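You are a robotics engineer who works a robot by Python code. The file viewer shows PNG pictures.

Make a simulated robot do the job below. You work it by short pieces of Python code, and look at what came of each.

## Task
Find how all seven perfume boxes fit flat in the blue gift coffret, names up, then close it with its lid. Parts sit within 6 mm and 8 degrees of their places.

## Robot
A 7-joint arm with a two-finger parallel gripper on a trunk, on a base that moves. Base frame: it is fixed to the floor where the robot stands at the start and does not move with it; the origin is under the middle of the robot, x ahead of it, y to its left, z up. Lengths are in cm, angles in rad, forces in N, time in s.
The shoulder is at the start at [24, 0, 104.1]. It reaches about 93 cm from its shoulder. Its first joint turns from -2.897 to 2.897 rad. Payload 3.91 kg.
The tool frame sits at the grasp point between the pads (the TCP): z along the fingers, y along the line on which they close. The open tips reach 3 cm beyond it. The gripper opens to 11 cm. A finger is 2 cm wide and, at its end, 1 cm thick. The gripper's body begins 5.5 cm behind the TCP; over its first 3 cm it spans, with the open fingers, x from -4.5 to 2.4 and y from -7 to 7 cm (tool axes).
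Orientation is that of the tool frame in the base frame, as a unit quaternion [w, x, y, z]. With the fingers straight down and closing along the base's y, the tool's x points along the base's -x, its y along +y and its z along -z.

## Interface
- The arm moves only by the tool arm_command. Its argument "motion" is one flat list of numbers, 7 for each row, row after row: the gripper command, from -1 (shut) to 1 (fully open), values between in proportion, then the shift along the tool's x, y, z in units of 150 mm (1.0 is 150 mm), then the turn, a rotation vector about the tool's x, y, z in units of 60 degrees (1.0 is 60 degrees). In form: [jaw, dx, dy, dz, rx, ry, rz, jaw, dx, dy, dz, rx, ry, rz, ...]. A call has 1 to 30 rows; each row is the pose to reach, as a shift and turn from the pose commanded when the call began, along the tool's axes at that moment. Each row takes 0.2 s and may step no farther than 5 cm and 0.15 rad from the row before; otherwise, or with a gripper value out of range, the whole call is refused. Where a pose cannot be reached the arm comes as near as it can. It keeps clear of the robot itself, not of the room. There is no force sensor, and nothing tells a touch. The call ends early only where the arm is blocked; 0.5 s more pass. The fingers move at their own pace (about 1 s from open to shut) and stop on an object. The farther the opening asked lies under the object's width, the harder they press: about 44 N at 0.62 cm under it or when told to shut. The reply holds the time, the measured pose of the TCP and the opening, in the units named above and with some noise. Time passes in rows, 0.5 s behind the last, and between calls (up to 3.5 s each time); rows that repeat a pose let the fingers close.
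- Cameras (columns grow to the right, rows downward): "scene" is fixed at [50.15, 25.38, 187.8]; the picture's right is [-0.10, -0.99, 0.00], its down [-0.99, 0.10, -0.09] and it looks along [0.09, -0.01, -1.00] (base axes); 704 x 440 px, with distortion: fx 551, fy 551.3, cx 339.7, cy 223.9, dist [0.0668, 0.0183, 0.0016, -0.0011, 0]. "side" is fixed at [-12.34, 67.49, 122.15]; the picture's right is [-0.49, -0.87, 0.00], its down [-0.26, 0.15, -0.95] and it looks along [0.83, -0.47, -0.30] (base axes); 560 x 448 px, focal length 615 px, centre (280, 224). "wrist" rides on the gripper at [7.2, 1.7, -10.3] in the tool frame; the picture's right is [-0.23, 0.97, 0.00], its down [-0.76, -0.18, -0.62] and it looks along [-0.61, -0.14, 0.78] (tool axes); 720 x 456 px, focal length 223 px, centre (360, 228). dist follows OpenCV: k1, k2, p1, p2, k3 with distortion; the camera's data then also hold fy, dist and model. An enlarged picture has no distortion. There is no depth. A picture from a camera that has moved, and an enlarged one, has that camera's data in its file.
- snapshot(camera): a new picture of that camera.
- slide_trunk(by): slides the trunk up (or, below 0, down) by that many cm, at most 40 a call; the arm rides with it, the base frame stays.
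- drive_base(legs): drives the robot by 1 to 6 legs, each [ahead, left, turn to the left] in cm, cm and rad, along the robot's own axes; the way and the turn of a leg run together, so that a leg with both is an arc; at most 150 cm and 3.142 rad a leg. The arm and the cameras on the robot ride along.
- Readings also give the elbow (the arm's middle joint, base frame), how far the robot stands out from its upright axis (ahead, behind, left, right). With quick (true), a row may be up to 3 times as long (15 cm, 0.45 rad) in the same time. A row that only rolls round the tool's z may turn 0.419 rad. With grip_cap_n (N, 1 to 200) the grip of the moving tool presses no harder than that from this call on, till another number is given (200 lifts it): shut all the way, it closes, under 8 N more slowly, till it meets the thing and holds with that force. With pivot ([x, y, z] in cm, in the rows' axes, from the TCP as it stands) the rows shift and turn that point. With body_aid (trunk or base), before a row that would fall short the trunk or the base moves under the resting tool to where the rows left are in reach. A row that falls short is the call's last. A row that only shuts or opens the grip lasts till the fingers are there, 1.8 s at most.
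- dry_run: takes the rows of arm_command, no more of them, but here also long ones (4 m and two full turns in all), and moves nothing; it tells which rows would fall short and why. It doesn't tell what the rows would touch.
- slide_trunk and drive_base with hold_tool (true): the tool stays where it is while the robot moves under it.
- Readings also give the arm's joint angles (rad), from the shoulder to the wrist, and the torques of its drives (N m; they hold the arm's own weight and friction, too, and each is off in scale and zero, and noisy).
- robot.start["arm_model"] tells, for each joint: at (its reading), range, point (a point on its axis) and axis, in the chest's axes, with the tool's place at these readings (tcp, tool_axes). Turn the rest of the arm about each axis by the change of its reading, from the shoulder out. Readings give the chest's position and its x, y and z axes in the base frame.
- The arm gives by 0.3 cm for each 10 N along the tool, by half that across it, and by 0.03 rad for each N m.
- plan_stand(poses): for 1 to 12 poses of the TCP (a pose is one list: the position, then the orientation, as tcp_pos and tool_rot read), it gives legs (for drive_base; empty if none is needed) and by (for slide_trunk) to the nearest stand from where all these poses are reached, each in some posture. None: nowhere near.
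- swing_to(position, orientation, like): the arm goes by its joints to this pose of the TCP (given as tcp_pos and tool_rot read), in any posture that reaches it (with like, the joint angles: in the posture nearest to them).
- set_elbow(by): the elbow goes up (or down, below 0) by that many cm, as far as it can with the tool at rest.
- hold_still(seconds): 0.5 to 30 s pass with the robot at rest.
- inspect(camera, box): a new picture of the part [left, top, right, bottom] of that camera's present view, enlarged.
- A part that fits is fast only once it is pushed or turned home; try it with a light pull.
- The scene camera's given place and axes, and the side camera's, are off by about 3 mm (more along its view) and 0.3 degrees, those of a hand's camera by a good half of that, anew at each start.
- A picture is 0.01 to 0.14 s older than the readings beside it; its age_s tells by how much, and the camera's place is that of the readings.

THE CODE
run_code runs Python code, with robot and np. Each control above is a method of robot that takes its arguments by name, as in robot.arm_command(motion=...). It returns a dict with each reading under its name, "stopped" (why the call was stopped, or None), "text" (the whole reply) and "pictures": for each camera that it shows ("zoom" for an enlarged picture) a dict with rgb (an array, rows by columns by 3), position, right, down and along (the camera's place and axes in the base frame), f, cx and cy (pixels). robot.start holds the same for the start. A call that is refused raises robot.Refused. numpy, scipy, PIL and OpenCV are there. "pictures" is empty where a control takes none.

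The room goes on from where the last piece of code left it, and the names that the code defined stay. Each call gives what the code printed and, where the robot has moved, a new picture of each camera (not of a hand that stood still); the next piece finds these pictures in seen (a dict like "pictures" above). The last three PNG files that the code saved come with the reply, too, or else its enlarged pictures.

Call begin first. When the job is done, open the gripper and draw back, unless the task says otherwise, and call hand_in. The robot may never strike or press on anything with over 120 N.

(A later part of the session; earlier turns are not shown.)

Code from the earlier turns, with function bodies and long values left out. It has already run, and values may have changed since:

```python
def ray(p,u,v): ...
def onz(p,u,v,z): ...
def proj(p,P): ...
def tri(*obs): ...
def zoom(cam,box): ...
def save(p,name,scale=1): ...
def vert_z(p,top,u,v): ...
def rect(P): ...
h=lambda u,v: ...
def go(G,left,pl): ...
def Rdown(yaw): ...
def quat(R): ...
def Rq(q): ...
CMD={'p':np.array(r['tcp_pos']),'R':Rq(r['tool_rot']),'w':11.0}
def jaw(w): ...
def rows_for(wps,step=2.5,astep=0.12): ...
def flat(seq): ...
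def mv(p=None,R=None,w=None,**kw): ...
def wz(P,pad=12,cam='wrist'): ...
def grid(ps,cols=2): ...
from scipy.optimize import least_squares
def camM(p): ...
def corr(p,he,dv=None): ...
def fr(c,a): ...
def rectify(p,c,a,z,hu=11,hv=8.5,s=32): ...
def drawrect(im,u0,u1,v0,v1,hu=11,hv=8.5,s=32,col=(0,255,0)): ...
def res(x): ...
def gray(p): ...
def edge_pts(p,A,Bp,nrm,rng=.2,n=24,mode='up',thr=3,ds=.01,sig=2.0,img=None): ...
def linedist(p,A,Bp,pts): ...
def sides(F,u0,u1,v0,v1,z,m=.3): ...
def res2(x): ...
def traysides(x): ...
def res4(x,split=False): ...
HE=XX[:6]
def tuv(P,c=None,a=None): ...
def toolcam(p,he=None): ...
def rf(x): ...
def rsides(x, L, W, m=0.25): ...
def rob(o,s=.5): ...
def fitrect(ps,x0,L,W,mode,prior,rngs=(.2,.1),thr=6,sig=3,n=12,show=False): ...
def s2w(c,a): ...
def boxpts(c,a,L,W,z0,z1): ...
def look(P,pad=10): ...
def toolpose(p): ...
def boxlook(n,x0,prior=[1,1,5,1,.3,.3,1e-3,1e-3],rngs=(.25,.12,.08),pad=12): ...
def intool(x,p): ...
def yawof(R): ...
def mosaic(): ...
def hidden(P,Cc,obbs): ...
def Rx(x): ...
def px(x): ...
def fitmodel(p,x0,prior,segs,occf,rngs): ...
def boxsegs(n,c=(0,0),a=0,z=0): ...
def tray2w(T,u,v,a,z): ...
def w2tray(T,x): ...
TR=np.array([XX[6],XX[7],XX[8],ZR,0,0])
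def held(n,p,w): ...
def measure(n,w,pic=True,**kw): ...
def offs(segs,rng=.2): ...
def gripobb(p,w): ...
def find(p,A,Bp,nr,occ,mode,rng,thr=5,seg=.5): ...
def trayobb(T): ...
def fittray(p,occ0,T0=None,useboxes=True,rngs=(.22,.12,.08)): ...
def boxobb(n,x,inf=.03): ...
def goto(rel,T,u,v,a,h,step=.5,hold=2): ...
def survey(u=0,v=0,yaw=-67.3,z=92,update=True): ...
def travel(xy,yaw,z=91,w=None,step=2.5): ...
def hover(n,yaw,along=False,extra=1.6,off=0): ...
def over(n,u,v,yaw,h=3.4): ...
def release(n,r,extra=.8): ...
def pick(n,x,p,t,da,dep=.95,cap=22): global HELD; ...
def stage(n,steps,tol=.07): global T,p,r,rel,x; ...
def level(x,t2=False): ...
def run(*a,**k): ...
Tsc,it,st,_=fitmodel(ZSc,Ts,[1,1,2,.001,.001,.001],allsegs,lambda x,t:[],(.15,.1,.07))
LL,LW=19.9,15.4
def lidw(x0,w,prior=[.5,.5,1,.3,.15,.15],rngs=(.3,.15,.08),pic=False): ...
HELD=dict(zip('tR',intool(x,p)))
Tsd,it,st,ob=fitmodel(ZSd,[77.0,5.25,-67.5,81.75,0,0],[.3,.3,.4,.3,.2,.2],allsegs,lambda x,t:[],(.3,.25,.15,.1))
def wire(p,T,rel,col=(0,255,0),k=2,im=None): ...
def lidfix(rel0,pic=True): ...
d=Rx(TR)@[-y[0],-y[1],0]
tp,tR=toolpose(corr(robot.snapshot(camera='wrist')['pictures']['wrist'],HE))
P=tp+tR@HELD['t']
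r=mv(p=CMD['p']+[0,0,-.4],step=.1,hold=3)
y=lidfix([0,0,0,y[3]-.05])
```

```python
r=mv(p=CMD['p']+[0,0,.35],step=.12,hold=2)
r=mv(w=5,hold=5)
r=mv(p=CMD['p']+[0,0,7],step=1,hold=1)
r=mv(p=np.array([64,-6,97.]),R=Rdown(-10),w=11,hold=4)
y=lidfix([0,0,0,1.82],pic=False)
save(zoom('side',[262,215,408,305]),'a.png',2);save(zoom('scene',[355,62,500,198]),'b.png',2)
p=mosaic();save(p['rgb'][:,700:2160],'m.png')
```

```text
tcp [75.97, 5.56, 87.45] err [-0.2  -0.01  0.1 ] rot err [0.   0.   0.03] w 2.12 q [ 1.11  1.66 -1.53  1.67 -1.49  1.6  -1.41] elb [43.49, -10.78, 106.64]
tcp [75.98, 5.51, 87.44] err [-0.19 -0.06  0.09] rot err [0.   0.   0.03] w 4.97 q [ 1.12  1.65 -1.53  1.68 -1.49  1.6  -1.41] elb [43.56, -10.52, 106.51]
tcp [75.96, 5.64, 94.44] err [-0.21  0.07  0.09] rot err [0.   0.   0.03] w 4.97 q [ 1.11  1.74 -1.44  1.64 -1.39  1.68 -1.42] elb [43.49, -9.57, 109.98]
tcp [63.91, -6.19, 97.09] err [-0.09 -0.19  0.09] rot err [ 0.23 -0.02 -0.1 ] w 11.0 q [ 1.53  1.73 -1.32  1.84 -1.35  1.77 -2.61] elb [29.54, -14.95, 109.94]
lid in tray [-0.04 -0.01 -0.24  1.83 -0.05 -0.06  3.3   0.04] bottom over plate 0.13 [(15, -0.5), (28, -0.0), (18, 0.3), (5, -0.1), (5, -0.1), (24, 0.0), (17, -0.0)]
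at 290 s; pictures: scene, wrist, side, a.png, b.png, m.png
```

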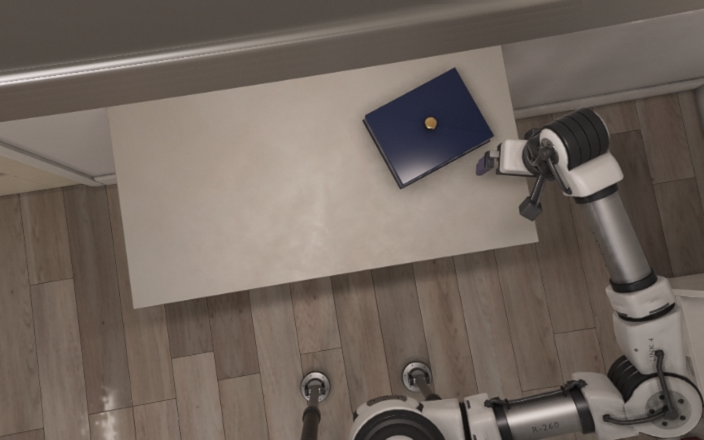

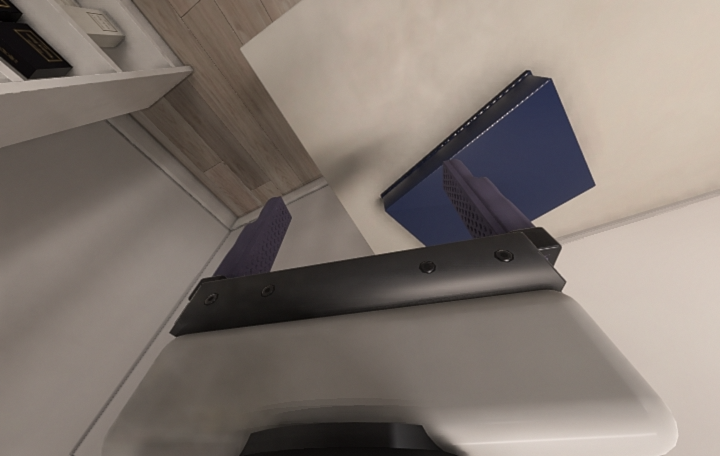

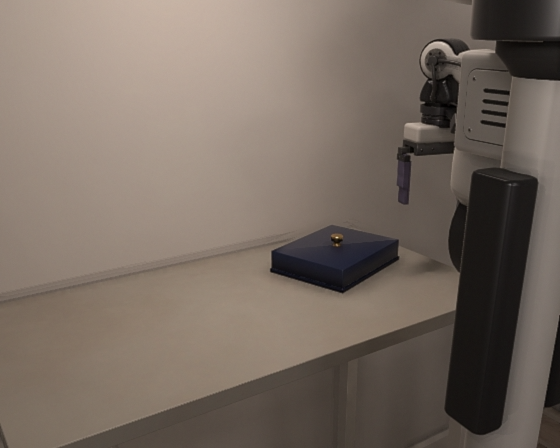

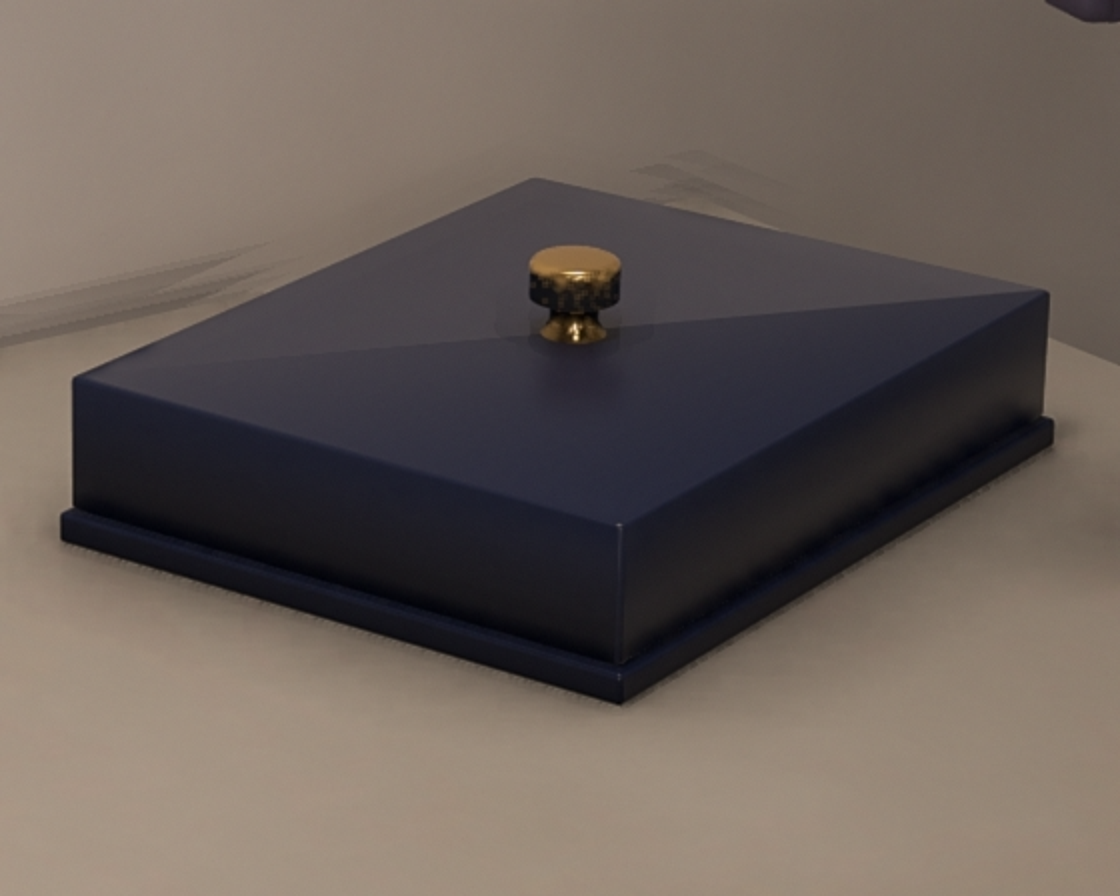

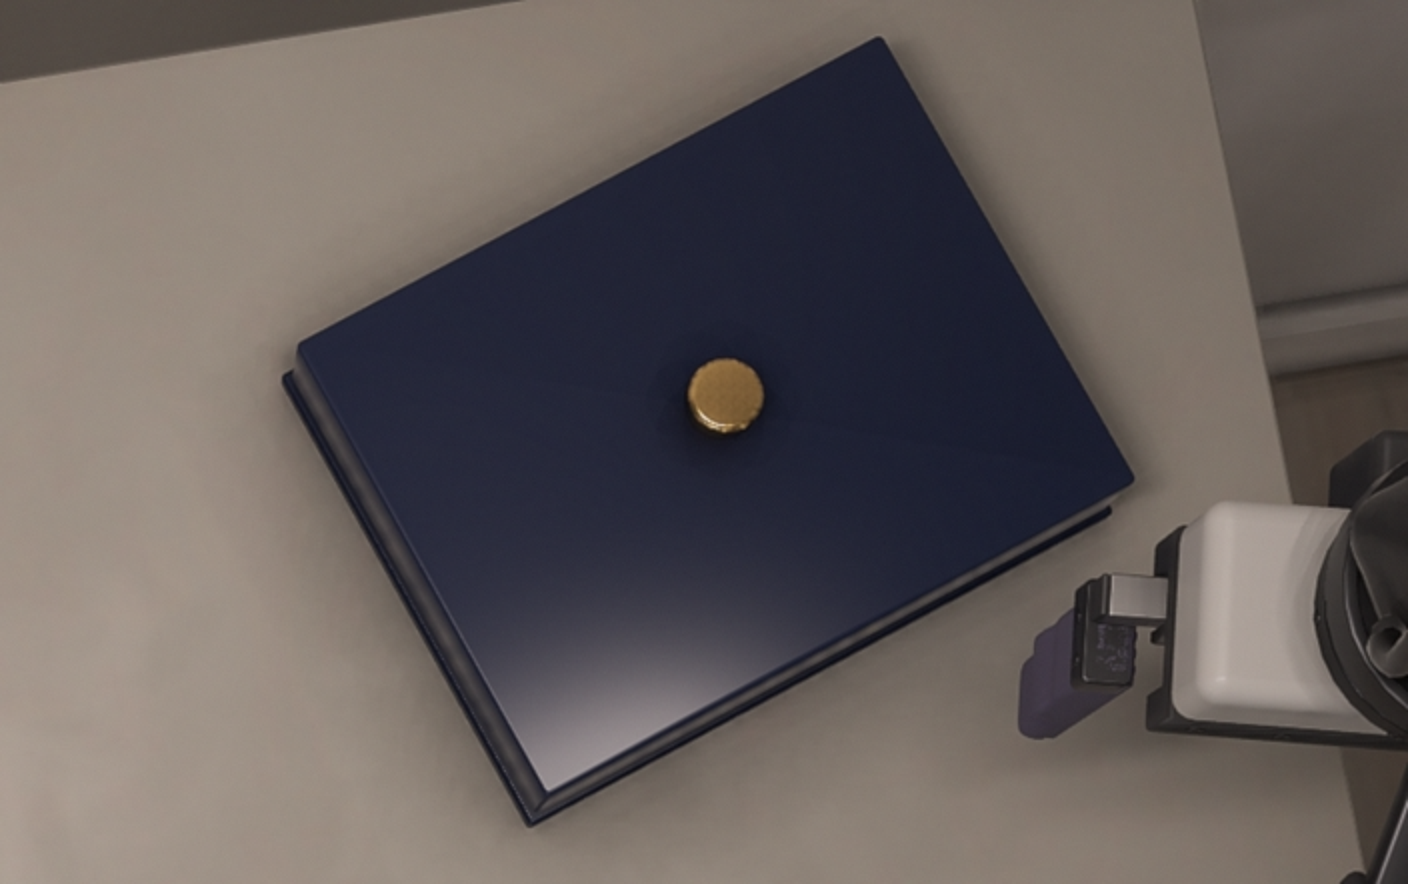

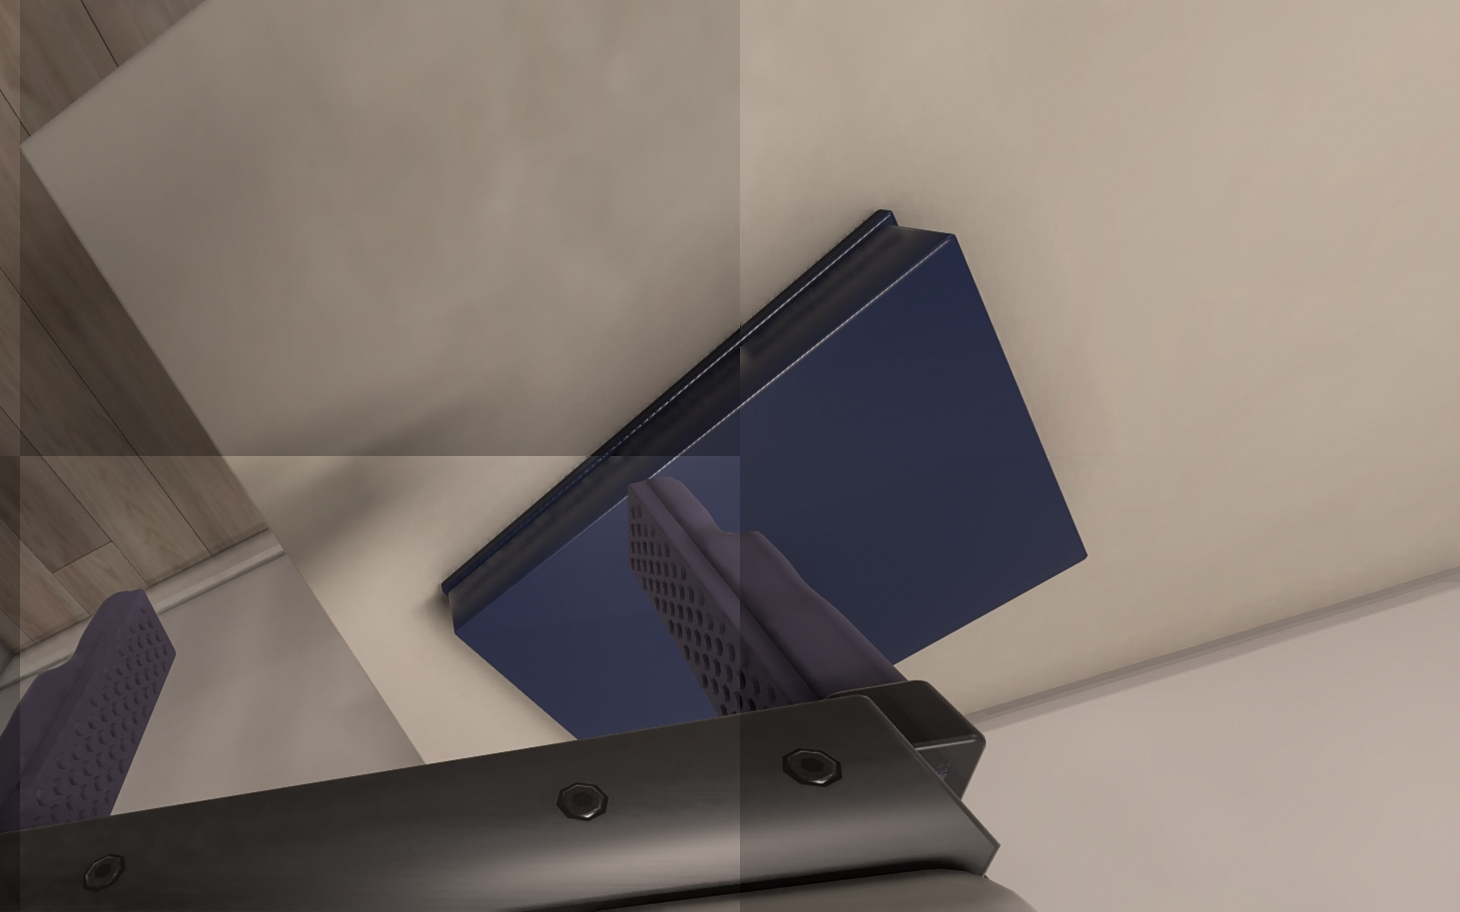

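Request:
hand_in()

```text
Handed in.
```

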